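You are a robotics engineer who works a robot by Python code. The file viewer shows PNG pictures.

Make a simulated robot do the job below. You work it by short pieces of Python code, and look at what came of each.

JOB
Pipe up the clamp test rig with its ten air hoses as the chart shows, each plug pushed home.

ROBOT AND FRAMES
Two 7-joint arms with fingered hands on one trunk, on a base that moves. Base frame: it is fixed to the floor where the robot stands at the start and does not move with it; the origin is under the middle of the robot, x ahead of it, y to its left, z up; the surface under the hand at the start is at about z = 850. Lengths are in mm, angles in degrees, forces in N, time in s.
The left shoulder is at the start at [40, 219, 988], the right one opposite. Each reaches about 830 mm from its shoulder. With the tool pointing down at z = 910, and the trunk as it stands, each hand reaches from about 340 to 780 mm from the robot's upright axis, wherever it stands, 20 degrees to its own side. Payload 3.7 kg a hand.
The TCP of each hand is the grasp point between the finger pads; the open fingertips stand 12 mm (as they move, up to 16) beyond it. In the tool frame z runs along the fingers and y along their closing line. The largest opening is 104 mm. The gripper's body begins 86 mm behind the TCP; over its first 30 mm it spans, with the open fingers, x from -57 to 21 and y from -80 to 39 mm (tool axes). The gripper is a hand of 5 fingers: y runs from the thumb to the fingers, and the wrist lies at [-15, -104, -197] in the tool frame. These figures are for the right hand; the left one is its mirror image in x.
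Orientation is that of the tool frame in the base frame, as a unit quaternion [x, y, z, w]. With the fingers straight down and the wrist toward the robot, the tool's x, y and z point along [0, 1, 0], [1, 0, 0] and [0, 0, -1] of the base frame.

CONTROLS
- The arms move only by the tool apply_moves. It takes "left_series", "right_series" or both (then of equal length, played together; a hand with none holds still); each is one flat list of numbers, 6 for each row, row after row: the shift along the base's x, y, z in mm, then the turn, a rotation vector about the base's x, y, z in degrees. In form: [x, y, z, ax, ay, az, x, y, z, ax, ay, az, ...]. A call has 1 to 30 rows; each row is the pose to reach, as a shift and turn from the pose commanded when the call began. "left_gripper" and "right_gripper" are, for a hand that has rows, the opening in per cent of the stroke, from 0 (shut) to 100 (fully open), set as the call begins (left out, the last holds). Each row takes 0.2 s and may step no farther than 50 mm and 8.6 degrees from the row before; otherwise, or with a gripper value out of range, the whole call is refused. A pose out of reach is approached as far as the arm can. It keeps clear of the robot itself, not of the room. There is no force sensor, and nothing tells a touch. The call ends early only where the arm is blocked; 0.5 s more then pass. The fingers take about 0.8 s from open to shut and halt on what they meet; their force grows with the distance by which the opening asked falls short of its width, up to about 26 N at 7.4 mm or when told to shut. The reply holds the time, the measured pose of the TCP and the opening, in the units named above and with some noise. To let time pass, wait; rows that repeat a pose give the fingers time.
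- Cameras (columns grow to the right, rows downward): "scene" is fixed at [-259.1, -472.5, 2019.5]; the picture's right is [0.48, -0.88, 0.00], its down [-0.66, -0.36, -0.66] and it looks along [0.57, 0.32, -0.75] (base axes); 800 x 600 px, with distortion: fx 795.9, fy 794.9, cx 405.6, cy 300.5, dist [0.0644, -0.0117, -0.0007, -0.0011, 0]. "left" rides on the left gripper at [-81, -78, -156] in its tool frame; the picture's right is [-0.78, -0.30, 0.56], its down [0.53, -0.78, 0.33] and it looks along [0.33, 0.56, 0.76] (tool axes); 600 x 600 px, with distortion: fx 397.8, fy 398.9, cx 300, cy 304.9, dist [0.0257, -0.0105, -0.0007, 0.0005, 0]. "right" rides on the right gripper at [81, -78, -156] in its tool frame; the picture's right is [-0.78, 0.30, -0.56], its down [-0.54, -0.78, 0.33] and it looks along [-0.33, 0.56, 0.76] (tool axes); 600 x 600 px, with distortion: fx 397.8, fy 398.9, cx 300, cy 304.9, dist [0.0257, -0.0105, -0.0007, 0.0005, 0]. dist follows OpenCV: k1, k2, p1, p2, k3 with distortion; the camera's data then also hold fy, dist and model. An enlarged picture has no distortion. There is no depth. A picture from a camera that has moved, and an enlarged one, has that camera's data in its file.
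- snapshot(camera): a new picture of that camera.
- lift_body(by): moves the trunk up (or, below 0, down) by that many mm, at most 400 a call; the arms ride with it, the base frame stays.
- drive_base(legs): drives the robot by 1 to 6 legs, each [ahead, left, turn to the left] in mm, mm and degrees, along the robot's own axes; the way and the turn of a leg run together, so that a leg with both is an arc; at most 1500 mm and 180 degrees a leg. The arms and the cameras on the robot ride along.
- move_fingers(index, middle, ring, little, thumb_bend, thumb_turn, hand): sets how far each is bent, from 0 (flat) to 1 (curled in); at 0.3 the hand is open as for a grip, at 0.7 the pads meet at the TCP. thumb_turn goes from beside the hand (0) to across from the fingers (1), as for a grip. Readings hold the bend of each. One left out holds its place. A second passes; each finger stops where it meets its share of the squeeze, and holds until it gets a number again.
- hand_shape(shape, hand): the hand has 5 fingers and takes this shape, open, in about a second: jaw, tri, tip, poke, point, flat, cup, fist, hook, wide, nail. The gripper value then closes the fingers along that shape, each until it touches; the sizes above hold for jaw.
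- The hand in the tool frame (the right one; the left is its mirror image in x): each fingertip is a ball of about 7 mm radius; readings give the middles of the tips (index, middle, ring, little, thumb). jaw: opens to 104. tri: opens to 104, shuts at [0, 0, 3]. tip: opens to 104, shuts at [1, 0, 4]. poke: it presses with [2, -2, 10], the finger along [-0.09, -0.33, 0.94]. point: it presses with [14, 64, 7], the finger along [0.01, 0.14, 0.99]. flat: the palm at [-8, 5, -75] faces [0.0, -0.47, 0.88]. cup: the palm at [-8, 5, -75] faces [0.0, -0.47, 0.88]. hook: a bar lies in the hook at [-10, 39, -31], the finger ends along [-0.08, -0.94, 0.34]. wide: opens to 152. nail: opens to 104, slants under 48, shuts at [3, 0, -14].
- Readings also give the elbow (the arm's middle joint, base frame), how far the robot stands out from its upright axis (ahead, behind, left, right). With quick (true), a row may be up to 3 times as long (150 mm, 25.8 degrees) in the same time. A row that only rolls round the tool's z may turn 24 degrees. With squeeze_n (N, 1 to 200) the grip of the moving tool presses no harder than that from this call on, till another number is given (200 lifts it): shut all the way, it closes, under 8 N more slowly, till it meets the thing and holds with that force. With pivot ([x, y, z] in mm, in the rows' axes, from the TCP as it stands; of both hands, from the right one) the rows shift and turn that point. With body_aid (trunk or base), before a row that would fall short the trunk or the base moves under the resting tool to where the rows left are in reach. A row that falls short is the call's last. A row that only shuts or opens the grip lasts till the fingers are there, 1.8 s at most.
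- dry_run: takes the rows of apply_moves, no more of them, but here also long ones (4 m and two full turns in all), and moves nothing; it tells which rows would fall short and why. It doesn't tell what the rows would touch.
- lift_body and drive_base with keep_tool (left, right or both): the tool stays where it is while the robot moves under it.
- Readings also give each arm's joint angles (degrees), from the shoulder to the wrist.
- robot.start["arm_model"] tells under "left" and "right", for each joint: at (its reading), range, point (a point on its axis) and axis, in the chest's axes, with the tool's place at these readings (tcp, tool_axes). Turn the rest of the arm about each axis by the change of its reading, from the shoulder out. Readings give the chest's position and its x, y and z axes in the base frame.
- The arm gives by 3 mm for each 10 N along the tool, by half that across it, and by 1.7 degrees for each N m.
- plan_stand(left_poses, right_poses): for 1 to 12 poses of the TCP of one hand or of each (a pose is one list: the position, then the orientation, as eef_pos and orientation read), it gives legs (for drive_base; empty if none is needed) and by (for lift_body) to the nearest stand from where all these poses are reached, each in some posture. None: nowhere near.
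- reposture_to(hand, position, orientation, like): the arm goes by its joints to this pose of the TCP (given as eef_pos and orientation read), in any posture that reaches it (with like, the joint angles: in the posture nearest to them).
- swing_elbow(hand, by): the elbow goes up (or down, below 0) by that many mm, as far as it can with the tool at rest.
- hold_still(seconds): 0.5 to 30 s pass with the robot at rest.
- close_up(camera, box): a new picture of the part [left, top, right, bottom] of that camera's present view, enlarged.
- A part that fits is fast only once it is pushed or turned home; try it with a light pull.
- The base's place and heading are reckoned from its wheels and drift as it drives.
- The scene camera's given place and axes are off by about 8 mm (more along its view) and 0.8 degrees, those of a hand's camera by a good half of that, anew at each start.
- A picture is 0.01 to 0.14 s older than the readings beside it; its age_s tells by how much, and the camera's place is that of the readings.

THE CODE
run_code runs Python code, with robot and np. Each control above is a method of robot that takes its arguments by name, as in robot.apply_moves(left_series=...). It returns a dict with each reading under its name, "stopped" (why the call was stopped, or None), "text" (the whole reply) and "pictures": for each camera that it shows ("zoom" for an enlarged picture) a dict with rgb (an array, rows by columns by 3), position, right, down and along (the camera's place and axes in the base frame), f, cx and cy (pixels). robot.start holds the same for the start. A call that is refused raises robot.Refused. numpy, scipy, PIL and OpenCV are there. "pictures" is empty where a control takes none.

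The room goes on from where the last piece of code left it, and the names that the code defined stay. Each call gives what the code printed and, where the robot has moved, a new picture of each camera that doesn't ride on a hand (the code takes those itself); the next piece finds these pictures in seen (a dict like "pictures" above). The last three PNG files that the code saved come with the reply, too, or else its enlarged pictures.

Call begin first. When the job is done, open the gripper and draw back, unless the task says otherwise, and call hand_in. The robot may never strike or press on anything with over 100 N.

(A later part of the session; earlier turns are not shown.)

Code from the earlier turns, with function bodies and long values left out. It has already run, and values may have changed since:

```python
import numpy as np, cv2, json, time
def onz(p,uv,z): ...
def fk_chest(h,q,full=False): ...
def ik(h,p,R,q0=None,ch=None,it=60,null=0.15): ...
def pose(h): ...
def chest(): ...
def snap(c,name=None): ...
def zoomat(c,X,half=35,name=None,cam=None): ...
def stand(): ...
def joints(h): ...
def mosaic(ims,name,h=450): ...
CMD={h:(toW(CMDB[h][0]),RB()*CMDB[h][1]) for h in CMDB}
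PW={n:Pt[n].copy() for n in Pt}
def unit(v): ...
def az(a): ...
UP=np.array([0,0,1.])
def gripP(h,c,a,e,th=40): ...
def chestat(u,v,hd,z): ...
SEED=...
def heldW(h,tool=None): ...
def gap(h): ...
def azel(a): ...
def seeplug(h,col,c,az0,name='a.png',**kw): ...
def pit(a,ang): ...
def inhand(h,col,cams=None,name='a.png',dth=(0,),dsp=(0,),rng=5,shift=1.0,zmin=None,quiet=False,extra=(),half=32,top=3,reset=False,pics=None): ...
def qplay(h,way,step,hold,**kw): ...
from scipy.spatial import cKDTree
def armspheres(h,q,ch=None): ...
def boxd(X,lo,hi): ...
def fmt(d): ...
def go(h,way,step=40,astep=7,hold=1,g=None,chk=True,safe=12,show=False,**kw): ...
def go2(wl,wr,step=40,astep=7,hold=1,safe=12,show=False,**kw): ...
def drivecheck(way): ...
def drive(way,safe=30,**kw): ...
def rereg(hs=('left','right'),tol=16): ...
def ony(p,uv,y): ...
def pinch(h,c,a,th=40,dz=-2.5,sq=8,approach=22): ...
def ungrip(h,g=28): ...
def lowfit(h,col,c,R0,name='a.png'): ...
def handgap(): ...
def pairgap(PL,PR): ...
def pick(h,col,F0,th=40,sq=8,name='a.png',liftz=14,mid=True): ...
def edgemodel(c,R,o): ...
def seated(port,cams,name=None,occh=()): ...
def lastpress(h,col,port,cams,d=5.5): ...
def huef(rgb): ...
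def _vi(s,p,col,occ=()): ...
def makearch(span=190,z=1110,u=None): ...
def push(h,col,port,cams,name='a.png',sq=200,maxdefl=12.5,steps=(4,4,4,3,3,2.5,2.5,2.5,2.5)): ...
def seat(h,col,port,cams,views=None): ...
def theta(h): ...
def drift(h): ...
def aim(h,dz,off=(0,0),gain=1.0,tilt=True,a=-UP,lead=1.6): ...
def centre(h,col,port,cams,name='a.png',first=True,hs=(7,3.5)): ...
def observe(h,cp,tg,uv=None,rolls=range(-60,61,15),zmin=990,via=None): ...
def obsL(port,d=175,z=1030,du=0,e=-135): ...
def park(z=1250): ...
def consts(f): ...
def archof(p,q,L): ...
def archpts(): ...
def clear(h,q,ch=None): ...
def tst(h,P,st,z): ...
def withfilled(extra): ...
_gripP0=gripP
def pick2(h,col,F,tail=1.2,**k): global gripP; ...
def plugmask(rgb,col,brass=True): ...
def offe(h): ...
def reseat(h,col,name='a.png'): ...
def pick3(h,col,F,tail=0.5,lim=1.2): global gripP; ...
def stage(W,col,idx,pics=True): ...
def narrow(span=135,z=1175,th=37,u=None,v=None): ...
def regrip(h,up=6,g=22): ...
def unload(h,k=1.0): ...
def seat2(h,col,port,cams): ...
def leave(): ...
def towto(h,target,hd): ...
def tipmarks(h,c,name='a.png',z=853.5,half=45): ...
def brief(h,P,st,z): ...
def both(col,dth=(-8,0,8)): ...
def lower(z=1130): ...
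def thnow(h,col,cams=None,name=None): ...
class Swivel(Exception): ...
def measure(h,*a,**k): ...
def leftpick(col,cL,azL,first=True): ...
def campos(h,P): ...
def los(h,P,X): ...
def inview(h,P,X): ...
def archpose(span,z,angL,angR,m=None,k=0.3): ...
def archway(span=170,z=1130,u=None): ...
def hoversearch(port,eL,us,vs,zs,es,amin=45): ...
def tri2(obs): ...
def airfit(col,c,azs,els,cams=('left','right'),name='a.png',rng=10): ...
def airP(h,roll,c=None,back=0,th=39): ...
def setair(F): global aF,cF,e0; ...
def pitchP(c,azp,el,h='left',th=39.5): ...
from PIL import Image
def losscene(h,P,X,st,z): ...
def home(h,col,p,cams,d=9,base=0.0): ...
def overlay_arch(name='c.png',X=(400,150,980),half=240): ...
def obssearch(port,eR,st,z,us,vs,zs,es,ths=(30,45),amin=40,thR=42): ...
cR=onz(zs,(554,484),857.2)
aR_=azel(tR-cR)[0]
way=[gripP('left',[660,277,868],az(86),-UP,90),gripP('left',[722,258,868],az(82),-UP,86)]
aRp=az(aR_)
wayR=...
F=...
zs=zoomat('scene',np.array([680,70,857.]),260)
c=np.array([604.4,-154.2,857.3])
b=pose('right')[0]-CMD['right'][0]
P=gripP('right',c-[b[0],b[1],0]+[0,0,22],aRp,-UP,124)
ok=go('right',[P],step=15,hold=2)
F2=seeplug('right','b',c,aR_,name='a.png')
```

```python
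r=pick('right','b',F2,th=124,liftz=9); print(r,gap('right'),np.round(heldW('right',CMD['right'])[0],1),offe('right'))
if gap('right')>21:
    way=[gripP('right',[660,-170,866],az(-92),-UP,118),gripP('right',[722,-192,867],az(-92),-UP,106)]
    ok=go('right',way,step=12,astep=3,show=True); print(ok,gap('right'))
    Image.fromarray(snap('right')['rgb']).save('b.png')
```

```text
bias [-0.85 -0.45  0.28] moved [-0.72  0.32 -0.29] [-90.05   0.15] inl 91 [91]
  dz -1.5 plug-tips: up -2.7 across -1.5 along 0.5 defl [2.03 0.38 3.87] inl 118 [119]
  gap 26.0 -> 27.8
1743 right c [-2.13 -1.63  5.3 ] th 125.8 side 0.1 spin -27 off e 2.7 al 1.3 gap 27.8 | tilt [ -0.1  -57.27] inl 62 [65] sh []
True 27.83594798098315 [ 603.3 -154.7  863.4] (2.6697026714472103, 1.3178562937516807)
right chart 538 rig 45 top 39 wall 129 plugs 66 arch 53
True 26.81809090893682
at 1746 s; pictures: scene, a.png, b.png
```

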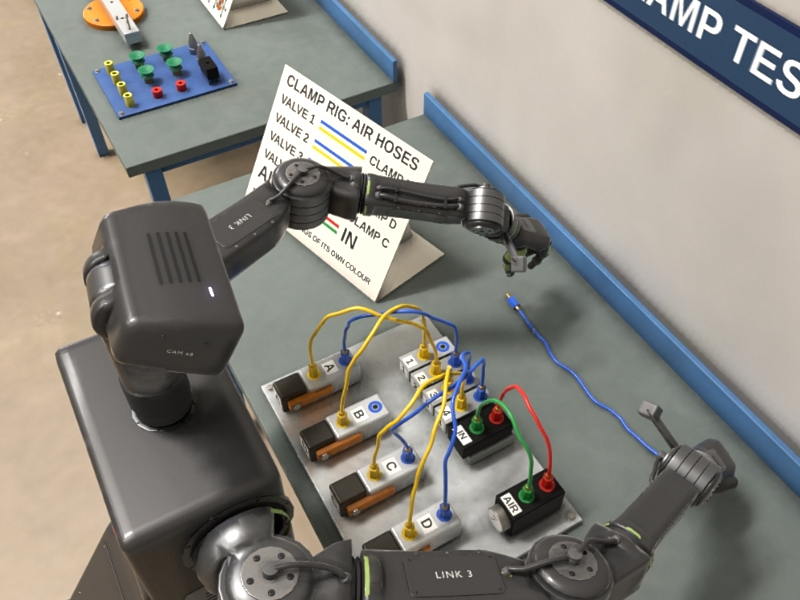

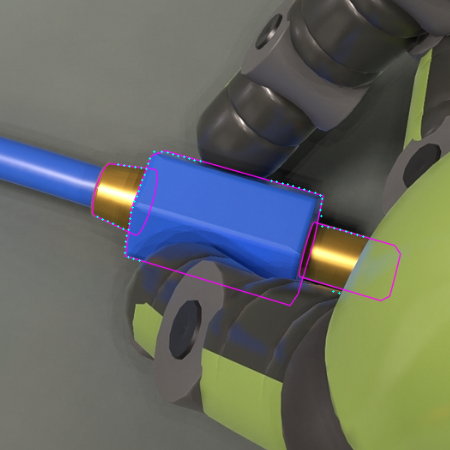

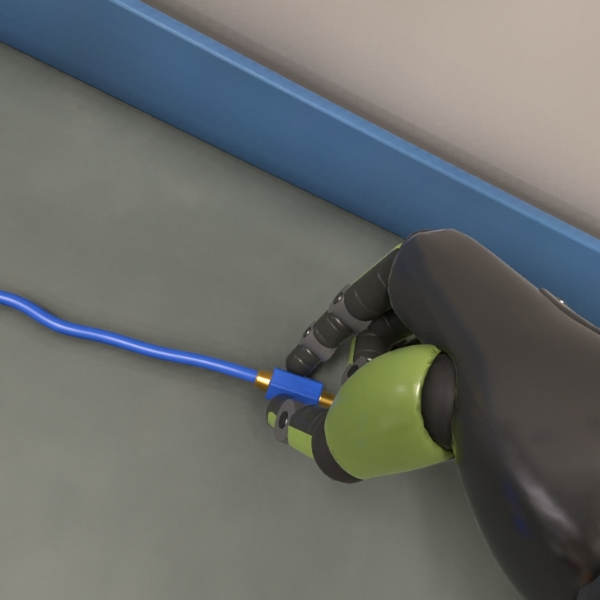

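```python
P0=CMD['right']
qplay('right',[(P0[0]-[0,0,6],None)],3,2); print(pose('right')[0]-CMD['right'][0])
qplay('right',[(None,None)],3,4,right_gripper=28)
qplay('right',[(P0[0]+[0,0,30],None)],10,1)
ok=go2([gripP('left',[660,230,1060],az(88),-UP,75)],[gripP('right',[690,-200,1040],az(-90),-UP,90)],show=True); print(ok)
zs=zoomat('scene',np.array([715,30,857.]),260); Image.fromarray(zs['rgb']).save('c.png')
res=[]
PL=[gripP('left',[713,245,857+dz],az(88),-UP,39) for dz in (0,75)]; PR=[gripP('right',[722,-192,857+dz],az(-91),-UP,39) for dz in (0,75)]
for u in (40,70,100):
  for v in (20,55,90,125):
    for hd in (-12,-6,0,6):
      for z in (1195,1228):
        ch=chestat(u,v,hd,z); o=[]
        for h,Ps in (('left',PL),('right',PR)):
            for P in Ps:
                q,e,m=ik(h,*P,q0=SEED[h][0],ch=ch); d=clear(h,q,ch); o.append((e,m,d['arch'],d['chart']))
        o=np.array(o)
        if o[:,0].max()<1: res.append((round(min(o[:,1].min()*2.5,o[:,2].min(),o[:,3].min())),u,v,hd,z,'m',round(o[:2,1].min()),round(o[2:,1].min()),'arch',round(o[:2,2].min()),round(o[2:,2].min()),'chart',round(o[:,3].min())))
res.sort(reverse=True)
for r_ in res[:12]: print(r_)
```

```text
[-0.37  1.2  -1.16]
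left chart 139 rig 150 top 164 wall 149 plugs 173 arch 105
right chart 517 rig 122 top 126 wall 136 plugs 163 arch 131
True
(11, 100, 90, 0, 1195, 'm', 19, 21, 'arch', 12, 11, 'chart', 93)
(11, 100, 55, 0, 1195, 'm', 20, 21, 'arch', 11, 14, 'chart', 97)
(9, 100, 90, 0, 1228, 'm', 20, 21, 'arch', 9, 12, 'chart', 109)
(9, 100, 20, 0, 1195, 'm', 21, 22, 'arch', 9, 15, 'chart', 105)
(8, 100, 125, 0, 1228, 'm', 20, 19, 'arch', 8, 9, 'chart', 110)
(8, 100, 125, 0, 1195, 'm', 18, 20, 'arch', 12, 8, 'chart', 92)
(8, 100, 55, 0, 1228, 'm', 21, 21, 'arch', 8, 14, 'chart', 113)
(6, 100, 20, 0, 1228, 'm', 23, 22, 'arch', 6, 14, 'chart', 120)
(3, 100, 90, 6, 1195, 'm', 21, 21, 'arch', 3, 20, 'chart', 116)
(3, 100, 55, 6, 1195, 'm', 23, 21, 'arch', 3, 23, 'chart', 118)
(2, 100, 125, 6, 1195, 'm', 14, 18, 'arch', 2, 15, 'chart', 119)
(2, 100, 55, -6, 1195, 'm', 17, 22, 'arch', 18, 2, 'chart', 79)
at 1752 s; pictures: scene, c.png
```

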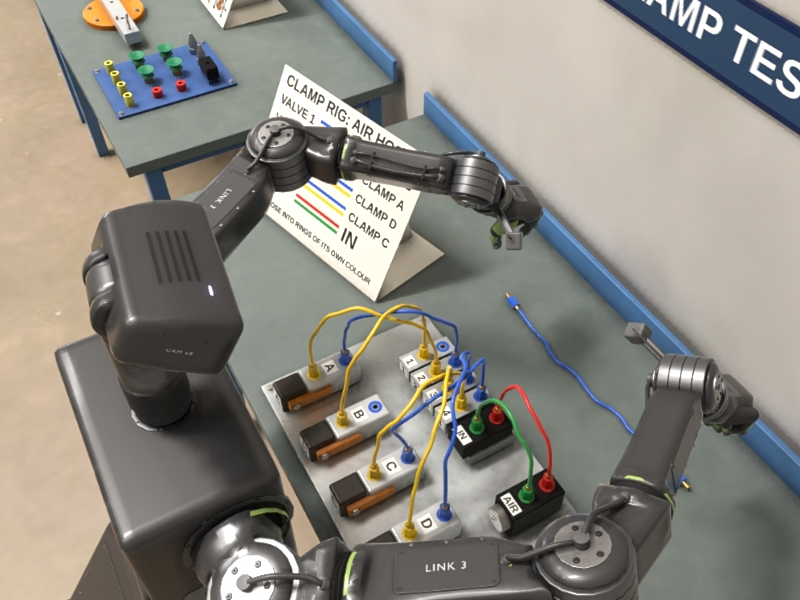

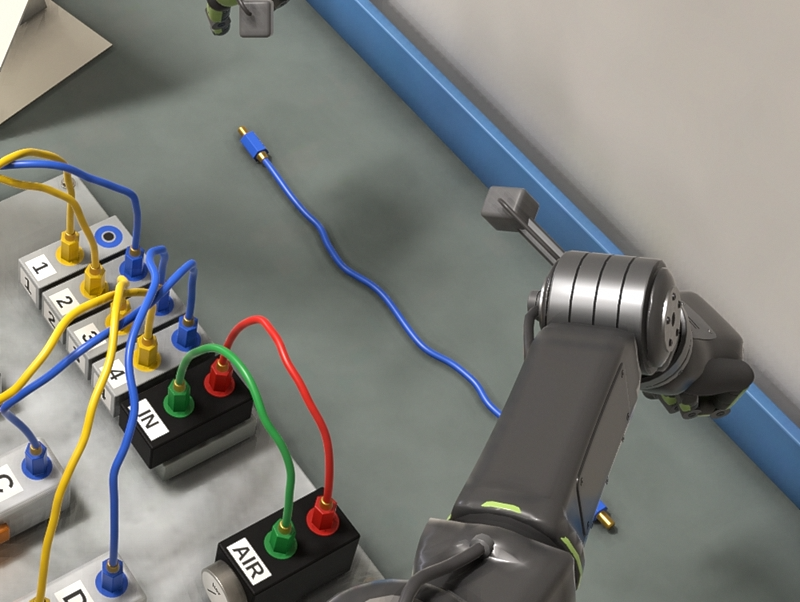

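```python
cL=onz(zs,(254,145),857.2); tL=onz(zs,(240,129),857.2); aL_=azel(tL-cL)[0]; print(cL,aL_)
cR=np.array([722,-192,857.3])
def worst(h,P,st,z,q0):
    ch=chestat(*st,z); q,e,m=ik(h,*P,q0=q0,ch=ch); X,r=armspheres(h,q,ch); A=archpts(); d,i=cKDTree(A).query(X); k=np.argmin(d-r); el=ch[0]+ch[1]@fk_chest(h,q,True)[2][3]
    return 'e%.0f m%.0f arch %.0f at %s r%.0f vs %s el %s chart %.0f'%(e,m,(d-r)[k]-3,np.round(X[k]).astype(int),r[k],np.round(A[i[k]]).astype(int),np.round(el).astype(int),clear(h,q,ch)['chart'])
print(joints('left'),joints('right'))
for st in ((100,70,0),(103,90,-8),(90,200,20)):
  print(st)
  for th in (39,47):
    for nm,q0s in (('seed',(SEED['left'][0],SEED['right'][0])),('now',(joints('left'),joints('right'))),('b2',(np.array([83.8,15.1,-117,71.4,41,-88.8,64]),np.array([87.2,14.1,-118.9,67.1,-138.8,68.6,-125.4])))):
        print('  ',th,nm,'L',worst('left',gripP('left',cL,az(aL_),-UP,th),st,1200,q0s[0])); print('  ',th,nm,'R',worst('right',gripP('right',cR,az(-91),-UP,th),st,1200,q0s[1]))
```

```text
[704.58 240.42 857.2 ] 90.22403846920328
[100.7  31.9 -97.8  78.2  62.9 -72.6  44.7] [ 105.9   32.8 -112.6   67.7  -94.9   51.8 -140.1]
(100, 70, 0)
   39 seed L e0 m22 arch 7 at [ 555  158 1022] r45 vs [ 504  140 1016] el [ 440  320 1089] chart 100
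   39 seed R e0 m21 arch 13 at [ 548 -118 1067] r45 vs [ 505  -96 1029] el [ 453 -216 1163] chart 382
   39 now L e0 m22 arch 7 at [ 555  158 1022] r45 vs [ 504  140 1016] el [ 440  320 1090] chart 100
   39 now R e0 m21 arch 13 at [ 548 -117 1068] r45 vs [ 505  -96 1029] el [ 453 -216 1164] chart 382
   39 b2 L e0 m22 arch 7 at [ 555  158 1022] r45 vs [ 504  140 1016] el [ 440  320 1088] chart 100
   39 b2 R e0 m21 arch 13 at [ 548 -118 1067] r45 vs [ 505  -96 1029] el [ 453 -216 1163] chart 382
   47 seed L e0 m25 arch 19 at [ 555  180 1038] r45 vs [ 501  141 1026] el [ 440  345 1098] chart 95
   47 seed R e0 m24 arch 26 at [ 570 -115 1059] r45 vs [ 505  -96 1029] el [ 447 -242 1171] chart 392
   47 now L e0 m25 arch 19 at [ 555  180 1039] r45 vs [ 501  141 1026] el [ 441  344 1100] chart 95
   47 now R e0 m25 arch 26 at [ 570 -115 1059] r45 vs [ 505  -96 1029] el [ 447 -242 1171] chart 392
   47 b2 L e0 m25 arch 19 at [ 555  180 1039] r45 vs [ 501  141 1026] el [ 440  345 1099] chart 95
   47 b2 R e0 m25 arch 26 at [ 570 -115 1059] r45 vs [ 505  -96 1029] el [ 447 -242 1171] chart 392
(103, 90, -8)
   39 seed L e0 m17 arch 19 at [ 566  163 1026] r45 vs [ 504  140 1016] el [ 478  337 1103] chart 71
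   39 seed R e0 m22 arch -1 at [ 536 -108 1063] r45 vs [ 505  -90 1033] el [ 425 -194 1154] chart 382
   39 now L e0 m17 arch 19 at [ 566  163 1027] r45 vs [ 504  140 1016] el [ 478  336 1105] chart 71
   39 now R e0 m22 arch -1 at [ 536 -108 1064] r45 vs [ 505  -90 1033] el [ 425 -194 1154] chart 382
   39 b2 L e0 m17 arch 19 at [ 566  163 1026] r45 vs [ 504  140 1016] el [ 478  337 1104] chart 71
   39 b2 R e0 m22 arch -1 at [ 536 -108 1063] r45 vs [ 505  -90 1033] el [ 425 -194 1154] chart 382
   47 seed L e0 m21 arch 31 at [ 565  185 1042] r45 vs [ 501  141 1026] el [ 476  362 1110] chart 66
   47 seed R e0 m25 arch 17 at [ 563 -108 1057] r45 vs [ 505  -90 1033] el [ 420 -219 1164] chart 392
   47 now L e0 m21 arch 31 at [ 565  185 1043] r45 vs [ 501  141 1026] el [ 477  361 1113] chart 66
   47 now R e0 m25 arch 17 at [ 563 -108 1057] r45 vs [ 505  -90 1033] el [ 420 -219 1164] chart 392
   47 b2 L e0 m21 arch 31 at [ 565  185 1042] r45 vs [ 501  141 1026] el [ 476  361 1112] chart 66
   47 b2 R e0 m25 arch 17 at [ 563 -108 1057] r45 vs [ 505  -90 1033] el [ 420 -219 1164] chart 392
(90, 200, 20)
   39 seed L e160 m0 arch 36 at [570 206 993] r55 vs [505 138 996] el [ 348  376 1083] chart 46
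   39 seed R e0 m6 arch 7 at [ 543 -112 1067] r45 vs [ 505  -90 1033] el [ 440 -204 1162] chart 382
   39 now L e131 m0 arch 17 at [556 193 980] r55 vs [505 138 975] el [ 336  371 1057] chart 62
   39 now R e0 m6 arch 8 at [ 543 -112 1068] r45 vs [ 505  -90 1033] el [ 441 -203 1164] chart 382
   39 b2 L e153 m0 arch 28 at [563 202 984] r55 vs [505 138 985] el [ 348  376 1081] chart 47
   39 b2 R e0 m6 arch 7 at [ 543 -112 1068] r45 vs [ 505  -90 1033] el [ 441 -203 1164] chart 382
   47 seed L e112 m0 arch 27 at [ 565  198 1000] r55 vs [505 138 996] el [ 354  378 1096] chart 80
   47 seed R e0 m9 arch 17 at [ 563 -109 1057] r45 vs [ 505  -96 1029] el [ 421 -222 1162] chart 392
   47 now L e138 m0 arch 41 at [ 509  256 1023] r45 vs [ 467  178 1009] el [ 342  374 1069] chart 63
   47 now R e0 m9 arch 18 at [ 564 -109 1058] r45 vs [ 505  -90 1033] el [ 423 -221 1165] chart 392
   47 b2 L e136 m0 arch 45 at [ 580  209 1014] r55 vs [ 505  139 1006] el [ 353  377 1094] chart 68
   47 b2 R e0 m9 arch 18 at [ 563 -109 1057] r45 vs [ 505  -96 1029] el [ 423 -221 1165] chart 392
at 1752 s; pictures: none, as the robot has not moved
```

```python
ok=go2([gripP('left',[600,230,1170],az(88),-UP,80)],[gripP('right',[620,-230,1130],az(-90),-UP,80)],show=True); print(ok)
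print(drivecheck([(98,80,-3)]))
drive([(98,80,-3)]); print(chest()[0][2])
aRp=az(-91)
wayR=[gripP('right',cR+[0,-10,170],aRp,-UP,62),gripP('right',cR+[0,0,72],aRp,-UP,47)]
print([round(pairgap(CMD['left'],P)) for P in wayR])
ok=go('right',wayR,g=28,show=True,hold=2); print(ok,np.round(pose('right')[0]-CMD['right'][0],1),joints('right'))
if ok: F=seeplug('right','b',cR,-91)
```

```text
left chart 153 rig 198 top 280 wall 205 plugs 195 arch 139
right chart 522 rig 199 top 257 wall 178 plugs 192 arch 168
True
{'chart': np.float64(142.7798656247627), 'rig': np.float64(240.9714337202264), 'top': np.float64(304.22943646805976), 'wall': np.float64(145.15136340705374), 'plugs': np.float64(224.51261257844993), 'arch': 155.04450302738172}
drive chart 143 rig 241 top 304 wall 145 plugs 225 arch 155
stand [100.59  78.77  -2.97]
1204.3000000000004
[212, 239]
right chart 395 rig 108 top 107 wall 127 plugs 114 arch 63
True [-0.4  2.2  2. ] [  97.2   16.9 -126.7   74.  -129.8   72.8 -121.6]
plug [ 720.4  -192.17  857.33] az,el [-87.96  -0.13] spin 2 inl 103 [117] sh []
   rel GP [ -1.72  -2.06 -71.98] meas-cmd [0.14 1.9  0.01]
at 1759 s; pictures: scene, a.png
```

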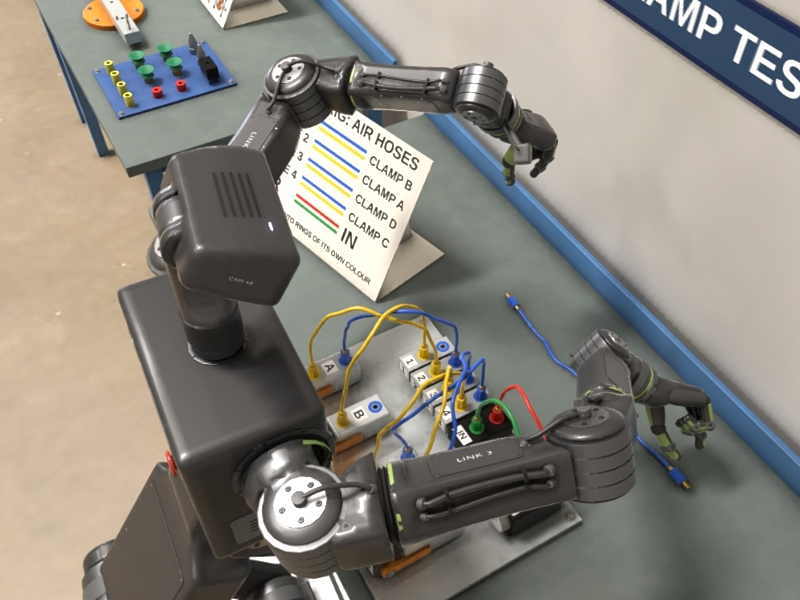

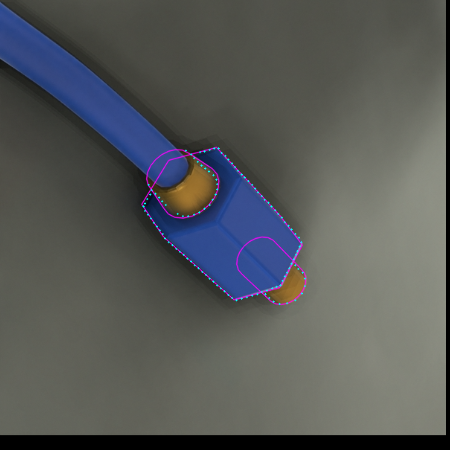

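```python
def pick4(h,col,F,th=46,tail=1):
    global gripP
    gripP=lambda h_,c,a,e,th=40:_gripP0(h_,np.array(c,float)-tail*unit(np.array(a,float)),a,e,th)
    try: r=pick(h,col,F,th=th)
    finally: gripP=_gripP0
    if not r or gap(h)<21: print('NOT PICKED'); return False
    print('  offe',offe(h)); reseat(h,col,'b.png'); print('  offe',offe(h))
    qplay(h,[(None,None)],3,1,**{h+'_gripper':0,'squeeze_n':12}); print('gap %.1f'%gap(h)); return gap(h)>21
ok=pick4('right','b',F,th=45); print(ok)
zs=zoomat('scene',np.array([705,240,857.]),70); Image.fromarray(zs['rgb']).save('c.png')
```

```text
bias [ 1.38 -0.5   0.31] moved [-0.05 -0.74  1.39] [-88.05   0.37] inl 93 [106]
  dz -1.5 plug-tips: up 0.2 across -0.9 along -0.0 defl [1.04 0.41 2.28] inl 84 [98]
  gap 26.8 -> 27.4
1764 right c [-2.26  0.21  5.84] th 47.3 side 1.0 spin -23 off e -0.7 al 3.0 gap 27.4 | tilt [  2.85 -57.18] inl 35 [37] sh []
  offe (-0.704232351786197, 3.032003555180411)
  reseat 16 defl 3.3 z 860.8 gap 25.8
1770 right c [-0.45  1.81  4.98] th 47.2 side -0.4 spin -19 off e 0.2 al 1.7 gap 25.9 | tilt [  1.47 -57.24] inl 37 [39] sh []
  offe (0.16795918850364433, 1.7105735726747544)
gap 25.3
True
at 1771 s; pictures: scene, a.png, b.png, c.png
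```

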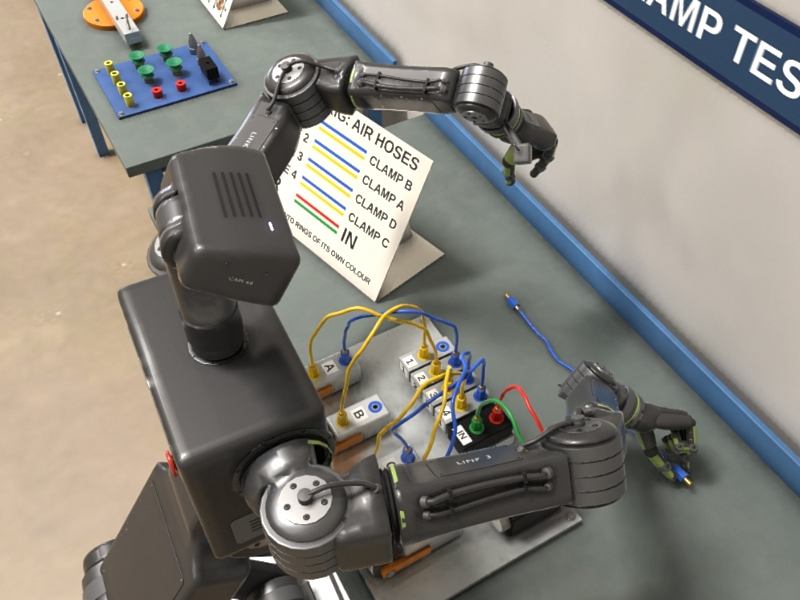

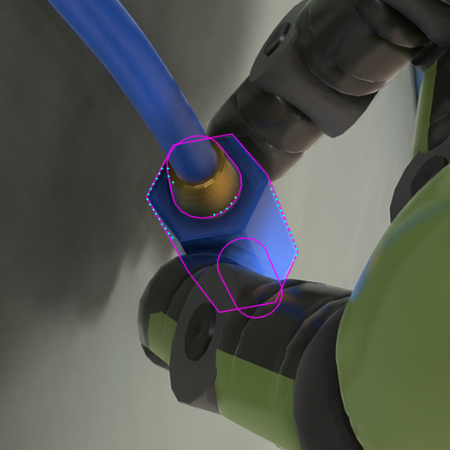

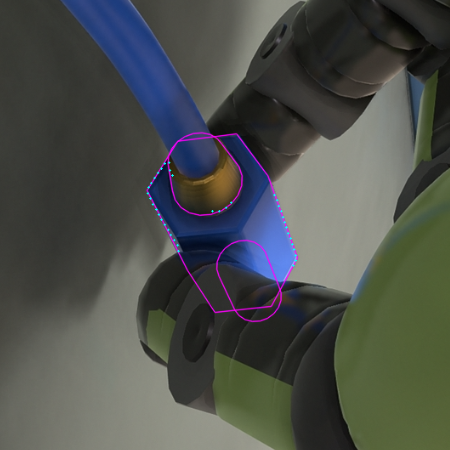

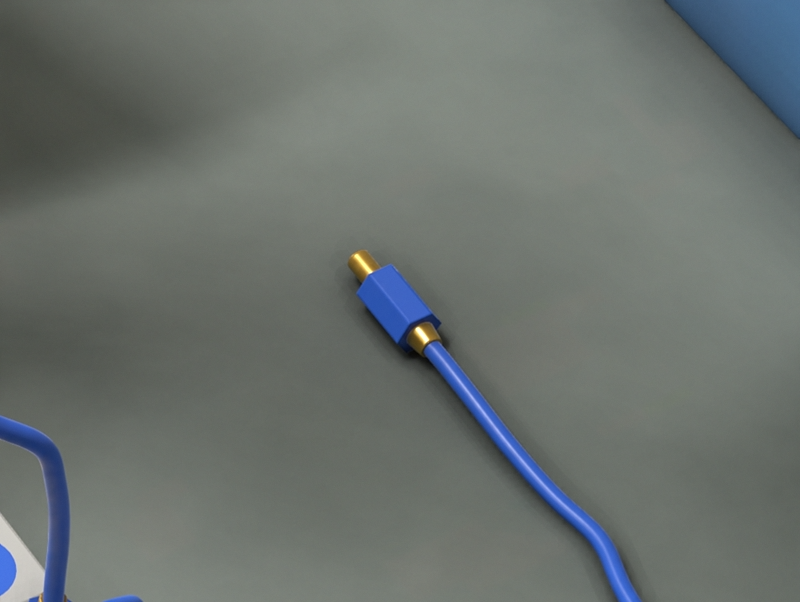

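```python
c,Q=heldW('right',CMD['right']); print(np.round(c,1))
print(go('right',[pitchP(c,-89,5,h='right',th=46)],step=10,astep=4), gap('right'))
cL=onz(zs,(398,304),857.2); tL=onz(zs,(358,256),857.2); aL_=azel(tL-cL)[0]; print(cL,aL_)
aLp=az(aL_)
way=[gripP('left',cL+[0,0,180],aLp,-UP,60),gripP('left',cL+[0,0,72],aLp,-UP,46)]
print([round(pairgap(w,CMD['right'])) for w in way+[gripP('left',cL,aLp,-UP,45)]],brief('left',gripP('left',cL,aLp,-UP,45),stand(),chest()[0][2]))
ok=go('left',way,g=28,show=True,hold=2); print(ok,np.round(pose('left')[0]-CMD['left'][0],1),joints('left'))
if ok: F=seeplug('left','b',cL,aL_)
```

```text
[ 720.8 -191.8  870.3]
True 26.10498036773826
[704.   239.91 857.2 ] 88.86034360487493
[118, 47, 47] l e0 m23 a18 c86 r63 p51 t33 w147
left chart 121 rig 94 top 106 wall 146 plugs 89 arch 50
True [-1.3  1.1 -2.4] [  91.6   16.2 -115.5   80.3   44.5  -88.7   61.7]
plug [701.78 238.95 857.34] az,el [88.1   0.19] spin 0 inl 99 [117] sh []
   rel GP [ -0.39  -1.36 -69.81] meas-cmd [-1.84  0.41 -2.04]
at 1774 s; pictures: scene, a.png
```

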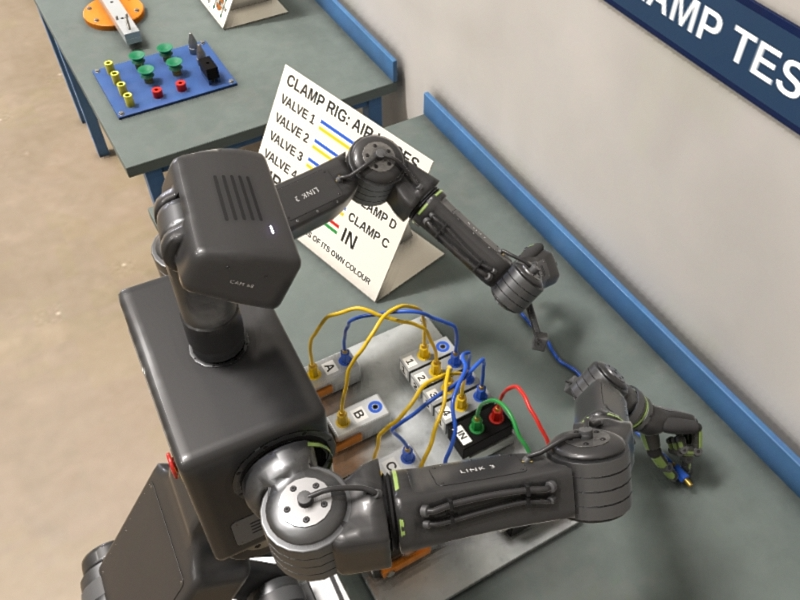

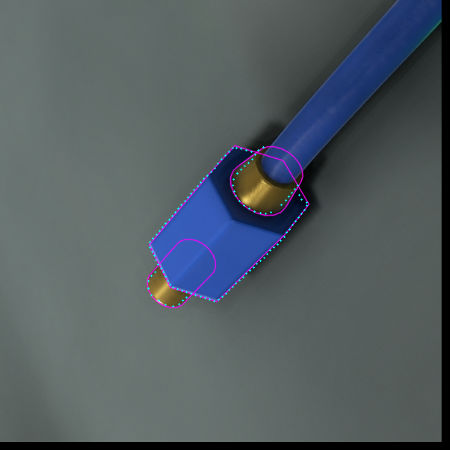

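```python
ok=pick4('left','b',F,th=45); print(ok,np.round(pose('left')[0]-CMD['left'][0],1),np.round(pose('right')[0]-CMD['right'][0],1))
def archway2(span=175,z=1135,u=690,ths=(45,45,44,43,42,42)):
    cl,Ql=heldW('left',CMD['left']); cr,Qr=heldW('right',CMD['right']); m=(cl+cr)/2; d=unit((cl-cr)*[1,1,0]); L=np.linalg.norm((cl-cr)[:2]); W=[]
    for th,(ds,aL_,aR_,zl,zr,k) in zip(ths,((14,4,28,868,875,0.0),(45,12,46,870,884,0.05),(90,36,58,880,890,0.15),(140,60,66,930,930,0.4),(200,77,78,1030,1030,0.75),(L-span,90,90,z,z,1))):
        s=L-ds; dd=unit(d*(1-k)+np.array([0,1,0])*k); w=[]
        for h,sg,ang,zz in (('left',1,aL_,zl),('right',-1,aR_,zr)):
            a,e=pit(sg*dd,ang); w.append(gripP(h,np.array([m[0]+(u-m[0])*k,m[1],zz])+sg*dd*s/2,a,e,th))
        W.append(w)
    print('pairgaps',[round(pairgap(a,b)) for a,b in W]); return W
if ok:
    W=archway2()
    for w in W: print(brief('left',w[0],stand(),chest()[0][2]),'|',brief('right',w[1],stand(),chest()[0][2]))
```

```text
bias [ 0.58  0.2  -1.28] moved [-0.15  0.39  0.88] [87.38  0.42] inl 77 [92]
  dz -1.5 plug-tips: up -0.8 across 0.1 along 0.6 defl [-0.29  0.63  1.96] inl 79 [91]
  dz -3.0 plug-tips: up -0.8 across -0.1 along 0.3 defl [-0.36  0.66  3.62] inl 79 [92]
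  gap 27.5 -> 27.4
1781 left c [-0.13 -0.02  5.56] th 47.8 side -2.1 spin 25 off e 1.6 al 0.6 gap 27.4 | tilt [-0.09 57.23] inl 35 [39] sh []
  offe (1.5865268943670654, 0.6411391562189278)
  reseat 16 defl 1.7 z 860.8 gap 27.3
  reseat 17.5 defl 3.1 z 860.7 gap 26.0
1788 left c [-0.58  0.36  7.09] th 46.8 side -2.9 spin 15 off e 1.1 al 2.1 gap 27.6 | tilt [-0.95 57.27] inl 38 [42] sh []
  offe (1.1168041539309221, 2.08746294916736)
gap 26.6
True [-0.3  0.4 -0.3] [ 0.1 -1.6 -0.2]
pairgaps [85, 120, 144, 181, 209, 165]
l e0 m22 a26 c88 r78 p69 t47 w146 | r e0 m32 a70 c442 r97 p108 t67 w128
l e0 m26 a33 c87 r86 p80 t55 w146 | r e0 m40 a97 c477 r101 p128 t79 w129
l e0 m39 a55 c88 r117 p106 t74 w148 | r e0 m37 a103 c489 r105 p131 t83 w133
l e0 m51 a88 c81 r132 p137 t123 w151 | r e0 m38 a112 c490 r126 p142 t120 w141
l e0 m47 a134 c99 r183 p174 t208 w156 | r e0 m41 a141 c500 r185 p177 t207 w153
l e0 m48 a149 c126 r251 p233 t265 w160 | r e0 m45 a178 c477 r257 p247 t274 w160
at 1788 s; pictures: scene, a.png, b.png
```

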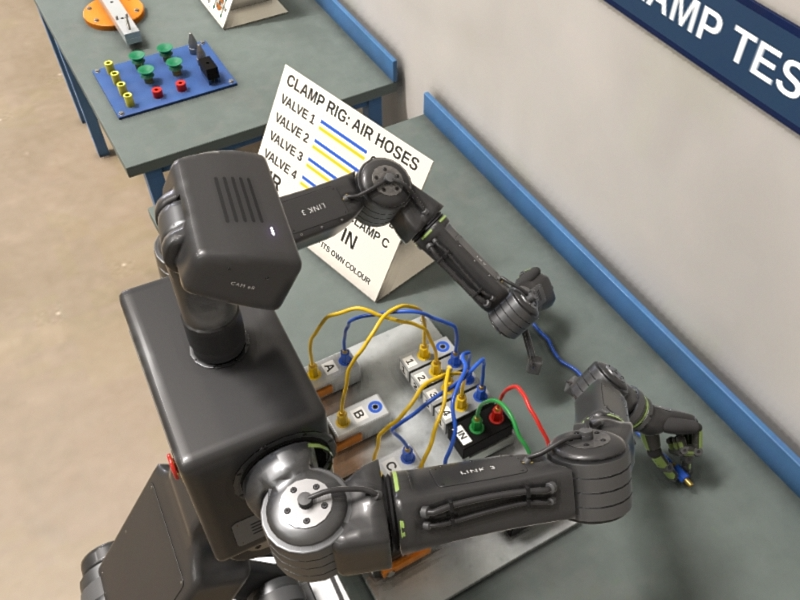

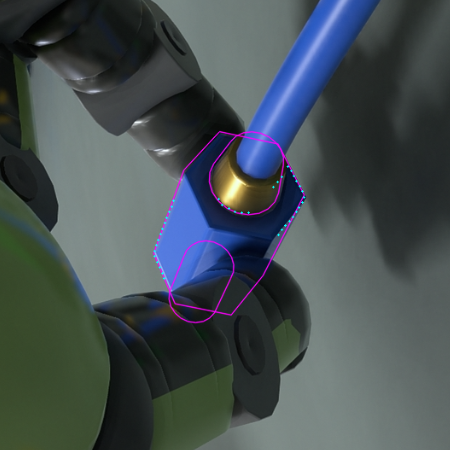

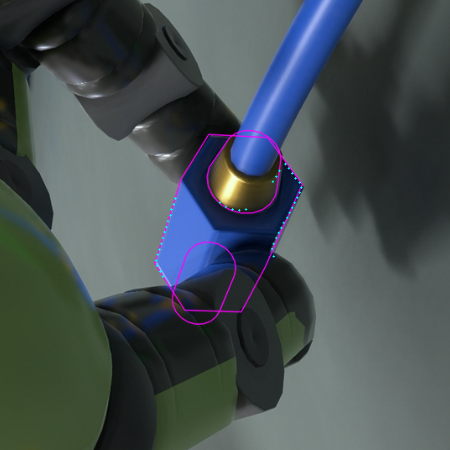

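```python
reseat('left','b','b.png'); qplay('left',[(None,None)],3,1,left_gripper=0,squeeze_n=12); print(offe('left'),gap('left'))
if gap('left')>21 and offe('left')[0]<1.6:
    W=archway2()
    ok=stage(W,'b',[0,1,2]); print(ok)
    for h in ('left','right'): inhand(h,'b',[h],dth=(-8,0,8),dsp=(-10,0,10),shift=2,name='a.png' if h=='left' else 'b.png')
```

```text
reseat 16 defl 1.4 z 860.5 gap 25.0
  reseat 17.5 defl 2.8 z 860.4 gap 26.4
1795 left c [ 2.32 -0.02  8.06] th 47.8 side -3.6 spin 14 off e 1.4 al 4.2 gap 26.3 | tilt [-1.52 57.22] inl 35 [39] sh []
(1.4088685709100905, 4.190319693785977) 26.2779375141962
pairgaps [87, 123, 147, 183, 211, 165]
0 True [26.  26.9]
1 True [26.3 26.3]
2 True [26.3 26.3]
True
1801 left c [2.31 0.51 7.11] th 44.8 side -3.0 spin 17 off e 0.4 al 4.1 gap 26.3 | tilt [-4.86 46.6 ] inl 39 [40] sh []
1801 right c [-1.13  1.16  7.66] th 48.8 side -2.4 spin -23 off e 2.3 al 3.9 gap 26.3 | tilt [ -1.27 -34.36] inl 29 [38] sh []
at 1801 s; pictures: scene, c.png, a.png, b.png
```

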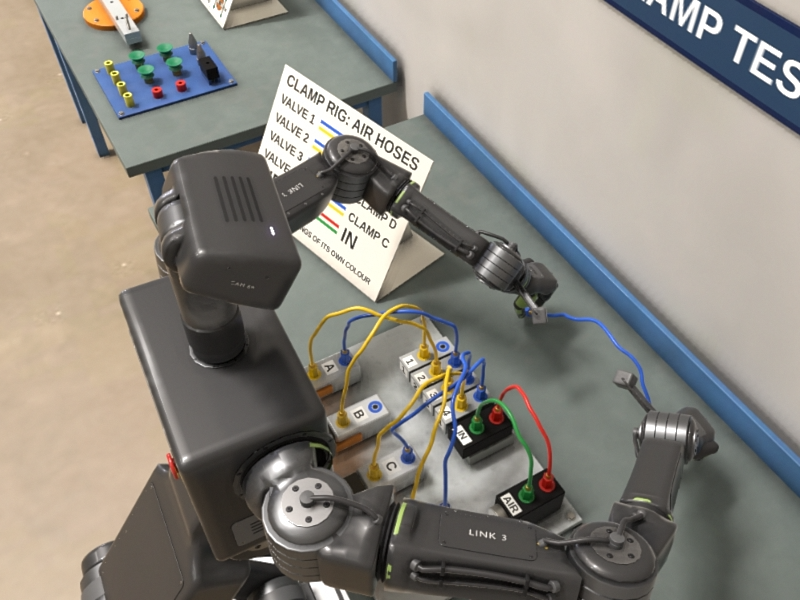

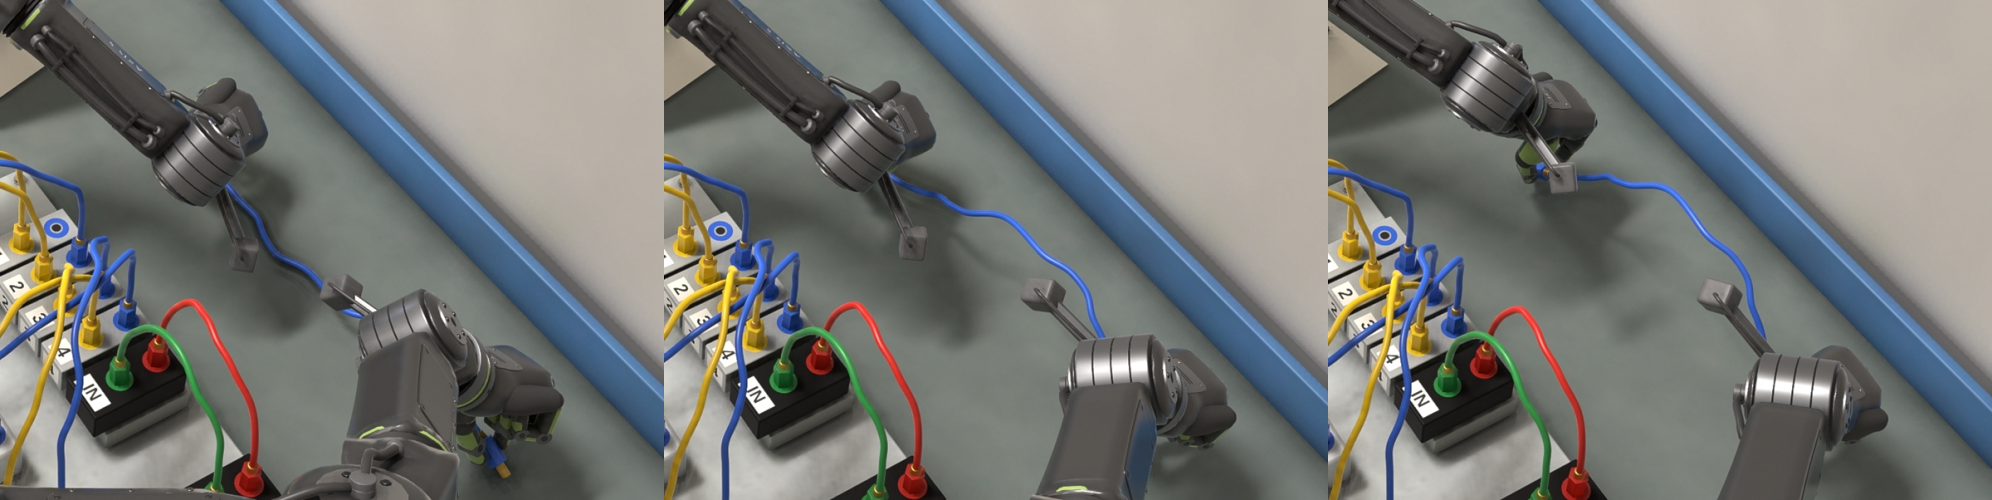

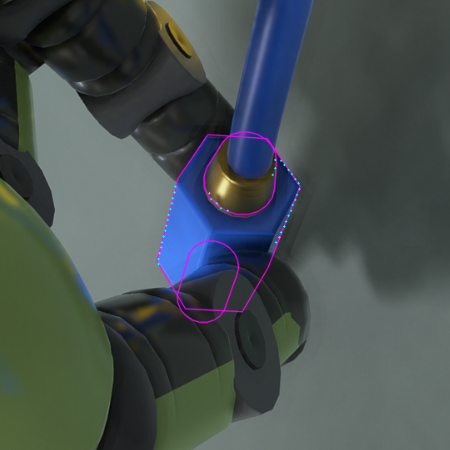

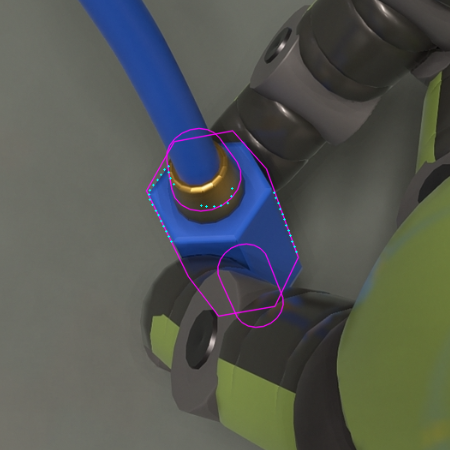

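```python
ok=stage(W,'b',[3,4,5],pics=False); print(ok)
if ok:
    go2([gripP('left',[690,95,1165],-UP,az(-90),42)],[gripP('right',[690,-55,1165],-UP,az(90),40)],step=20); both('b')
```

```text
3 True [26.4 26.3]
4 True [25.4 26.3]
5 True [25.4 26.3]
True
1808 left c [-0.17  1.3   3.51] th 41.8 side -0.8 spin 15 off e -0.7 al -0.3 gap 25.6 | tilt [-1.08 -0.19] inl 138 [37, 110] sh [-0.65 -1.33]
1808 right c [0.11 1.27 6.25] th 44.3 side -0.3 spin -14 off e 1.9 al 2.2 gap 26.3 | tilt [-0.51 -4.44] inl 110 [33, 98] sh [1.21 0.78]
at 1808 s; pictures: scene, a.png, b.png
```

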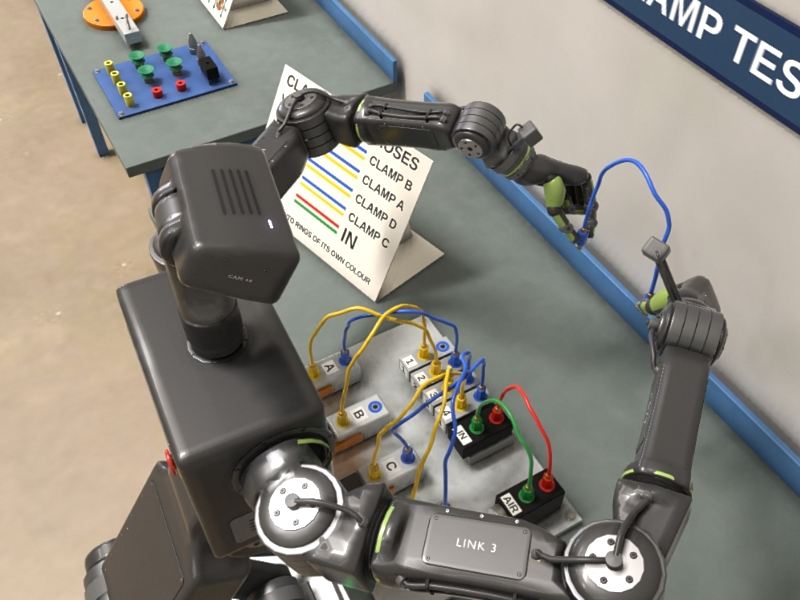

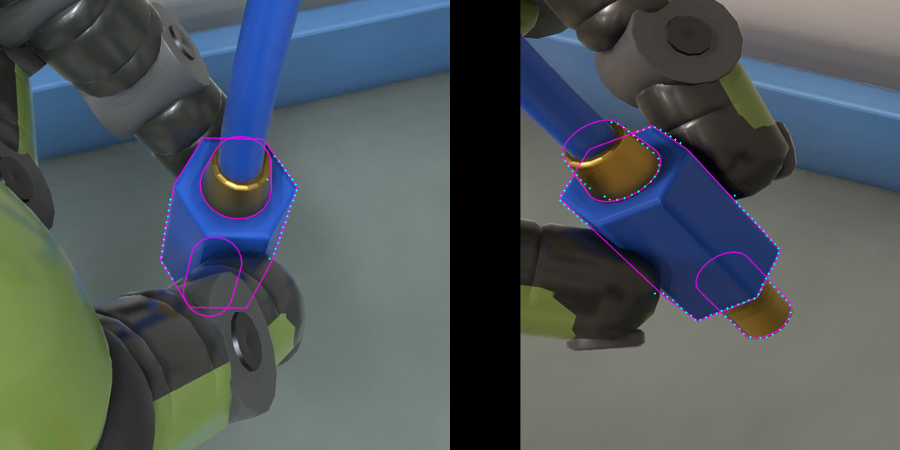

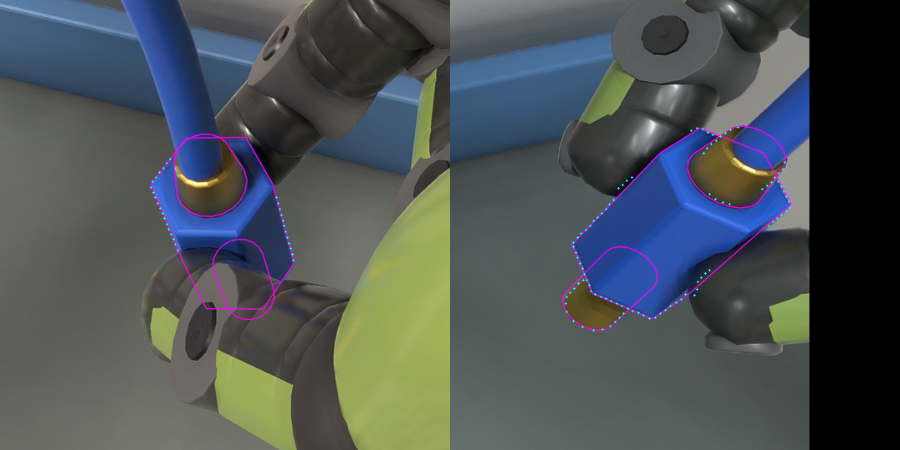

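```python
for i in range(3):
    qplay('right',[(None,None)],3,1); inhand('right','b',['right','left'],dth=(0,),dsp=(0,),shift=2,name='b.png')
for e in (-100,-110,-120,-130,-140):
    print('1b',e,[brief('left',gripP('left',PW['1b']+[0,0,15],-UP,az(e),th),(-150,210,-15),1130) for th in (30,42)])
for e in (40,55,70,85,100,115):
    print('Bb',e,[brief('right',gripP('right',PW['Bb']+[0,0,15],-UP,az(e),th),(-190,210,-15),1130) for th in (26,34,44)])
```

```text
1808 right c [0.27 1.04 5.96] th 44.2 side -0.3 spin -13 off e 1.8 al 1.9 gap 26.3 | tilt [-0.5  -4.24] inl 112 [33, 99] sh [1.59 0.53]
1809 right c [-0.01  1.11  5.96] th 44.4 side 0.4 spin -14 off e 2.1 al 1.3 gap 25.9 | tilt [ 0.13 -4.4 ] inl 111 [34, 97] sh [1.68 0.6 ]
1810 right c [0.06 1.21 5.97] th 44.3 side 0.2 spin -14 off e 2.1 al 1.3 gap 25.9 | tilt [-0.05 -4.32] inl 110 [34, 97] sh [1.62 0.62]
1b -100 ['l e0 m61 a3 c120 r11 p5 t107 w337', 'l e0 m62 a13 c99 r10 p5 t92 w336']
1b -110 ['l e0 m62 a12 c112 r11 p6 t107 w330', 'l e0 m62 a15 c78 r10 p7 t92 w327']
1b -120 ['l e0 m58 a16 c89 r11 p8 t107 w320', 'l e0 m56 a17 c51 r10 p9 t92 w317']
1b -130 ['l e0 m50 a19 c69 r11 p11 t107 w313', 'l e0 m45 a20 c28 r10 p12 t92 w308']
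1b -140 ['l e0 m41 a21 c52 r11 p13 t107 w307', 'l e0 m20 a22 c13 r10 p14 t92 w295']
Bb 40 ['r e0 m29 a-15 c273 r11 p16 t100 w532', 'r e0 m29 a-17 c274 r11 p12 t90 w534', 'r e0 m16 a-9 c274 r10 p7 t77 w535']
Bb 55 ['r e0 m32 a-13 c278 r11 p11 t100 w522', 'r e0 m23 a-10 c278 r11 p8 t90 w526', 'r e0 m11 a-9 c279 r10 p5 t77 w529']
Bb 70 ['r e0 m33 a-4 c277 r11 p10 t100 w512', 'r e0 m27 a1 c278 r11 p8 t90 w515', 'r e0 m20 a-4 c278 r10 p5 t77 w518']
Bb 85 ['r e0 m42 a1 c273 r11 p11 t100 w504', 'r e0 m42 a-13 c273 r11 p11 t90 w505', 'r e0 m44 a-29 c274 r10 p7 t77 w506']
Bb 100 ['r e0 m44 a-14 c268 r11 p17 t100 w496', 'r e0 m38 a-22 c269 r11 p18 t90 w495', 'r e0 m30 a-17 c269 r10 p9 t77 w493']
Bb 115 ['r e0 m13 a-13 c265 r11 p25 t100 w484', 'r e0 m7 a-24 c265 r11 p27 t90 w481', 'r e0 m2 a-47 c265 r10 p23 t77 w479']
at 1810 s; pictures: scene, b.png
```

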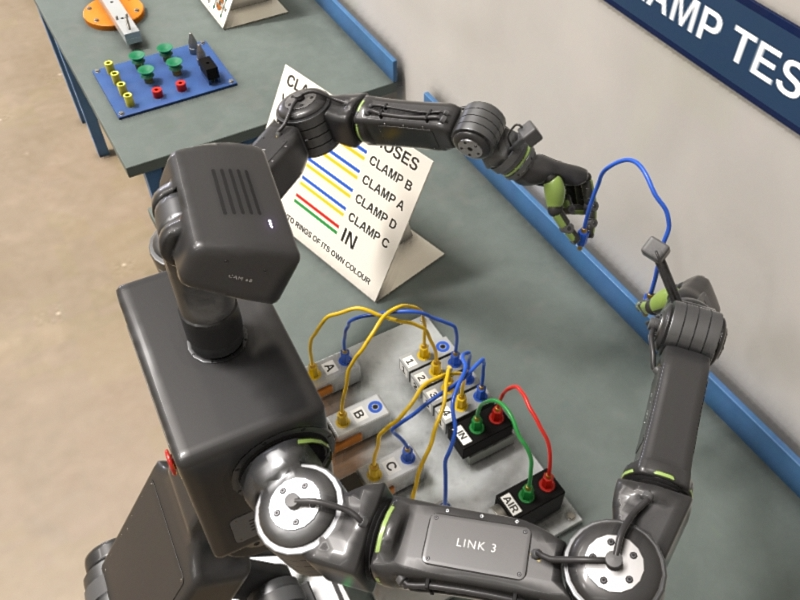

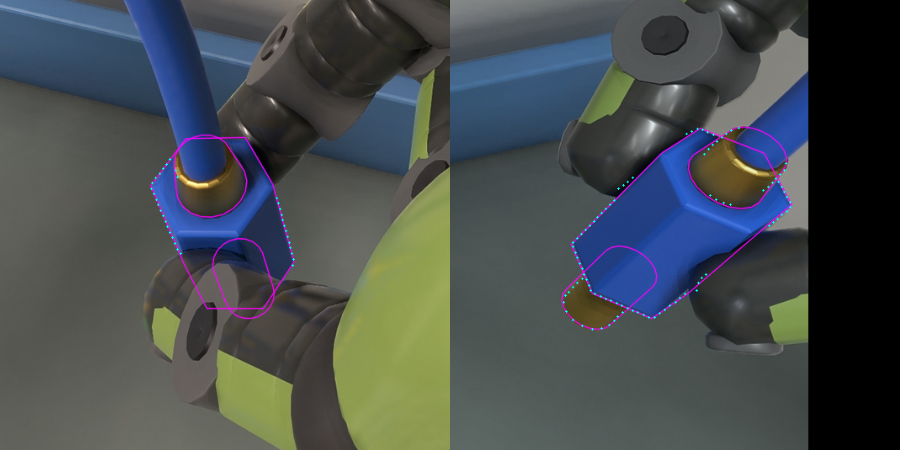

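```python
ok=go2([gripP('left',[680,90,1200],-UP,az(-90),44)],[gripP('right',[680,-60,1200],-UP,az(90),32)],step=20,show=True)
print(drivecheck([(-160,80,-8),(-155,208,-15)]))
drive([(-160,80,-8),(-155,208,-15)]); print(gap('left'),gap('right'))
lower(1135); print(np.round(heldW('left',CMD['left'])[0]),np.round(heldW('right',CMD['right'])[0]))
rereg(); both('b')
mosaic([snap('left')['rgb'],snap('right')['rgb']],'c.png',600)
```

```text
left chart 156 rig 266 top 311 wall 165 plugs 252 arch 165
right chart 474 rig 272 top 313 wall 165 plugs 268 arch 206
{'chart': np.float64(156.61067328748183), 'rig': np.float64(265.0656635081611), 'top': np.float64(310.65638018980457), 'wall': np.float64(164.6384346095358), 'plugs': np.float64(249.2664642145774), 'arch': 96.27130316280932}
drive chart 157 rig 265 top 311 wall 165 plugs 249 arch 96
stand [-166.11  206.28  -15.37]
26.264805348602913 25.804456979366954
[ 411.   92. 1199.] [ 379.  -56. 1198.]
reg [[], ['Bb', '1b']] [ 0.45 -2.6   3.76] res 0.31
1818 left c [0.44 0.89 6.35] th 36.4 side -2.0 spin 8 off e 1.4 al 2.5 gap 26.6 | tilt [-3.64 -7.24] inl 103 [28, 88] sh [-0.74  0.72]
1818 right c [0.87 1.94 5.68] th 39.8 side 0.5 spin -10 off e 0.7 al 1.3 gap 24.8 | tilt [-1.21 -7.76] inl 96 [34, 75] sh [ 0.29 -1.57]
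at 1818 s; pictures: scene, a.png, b.png, c.png
```

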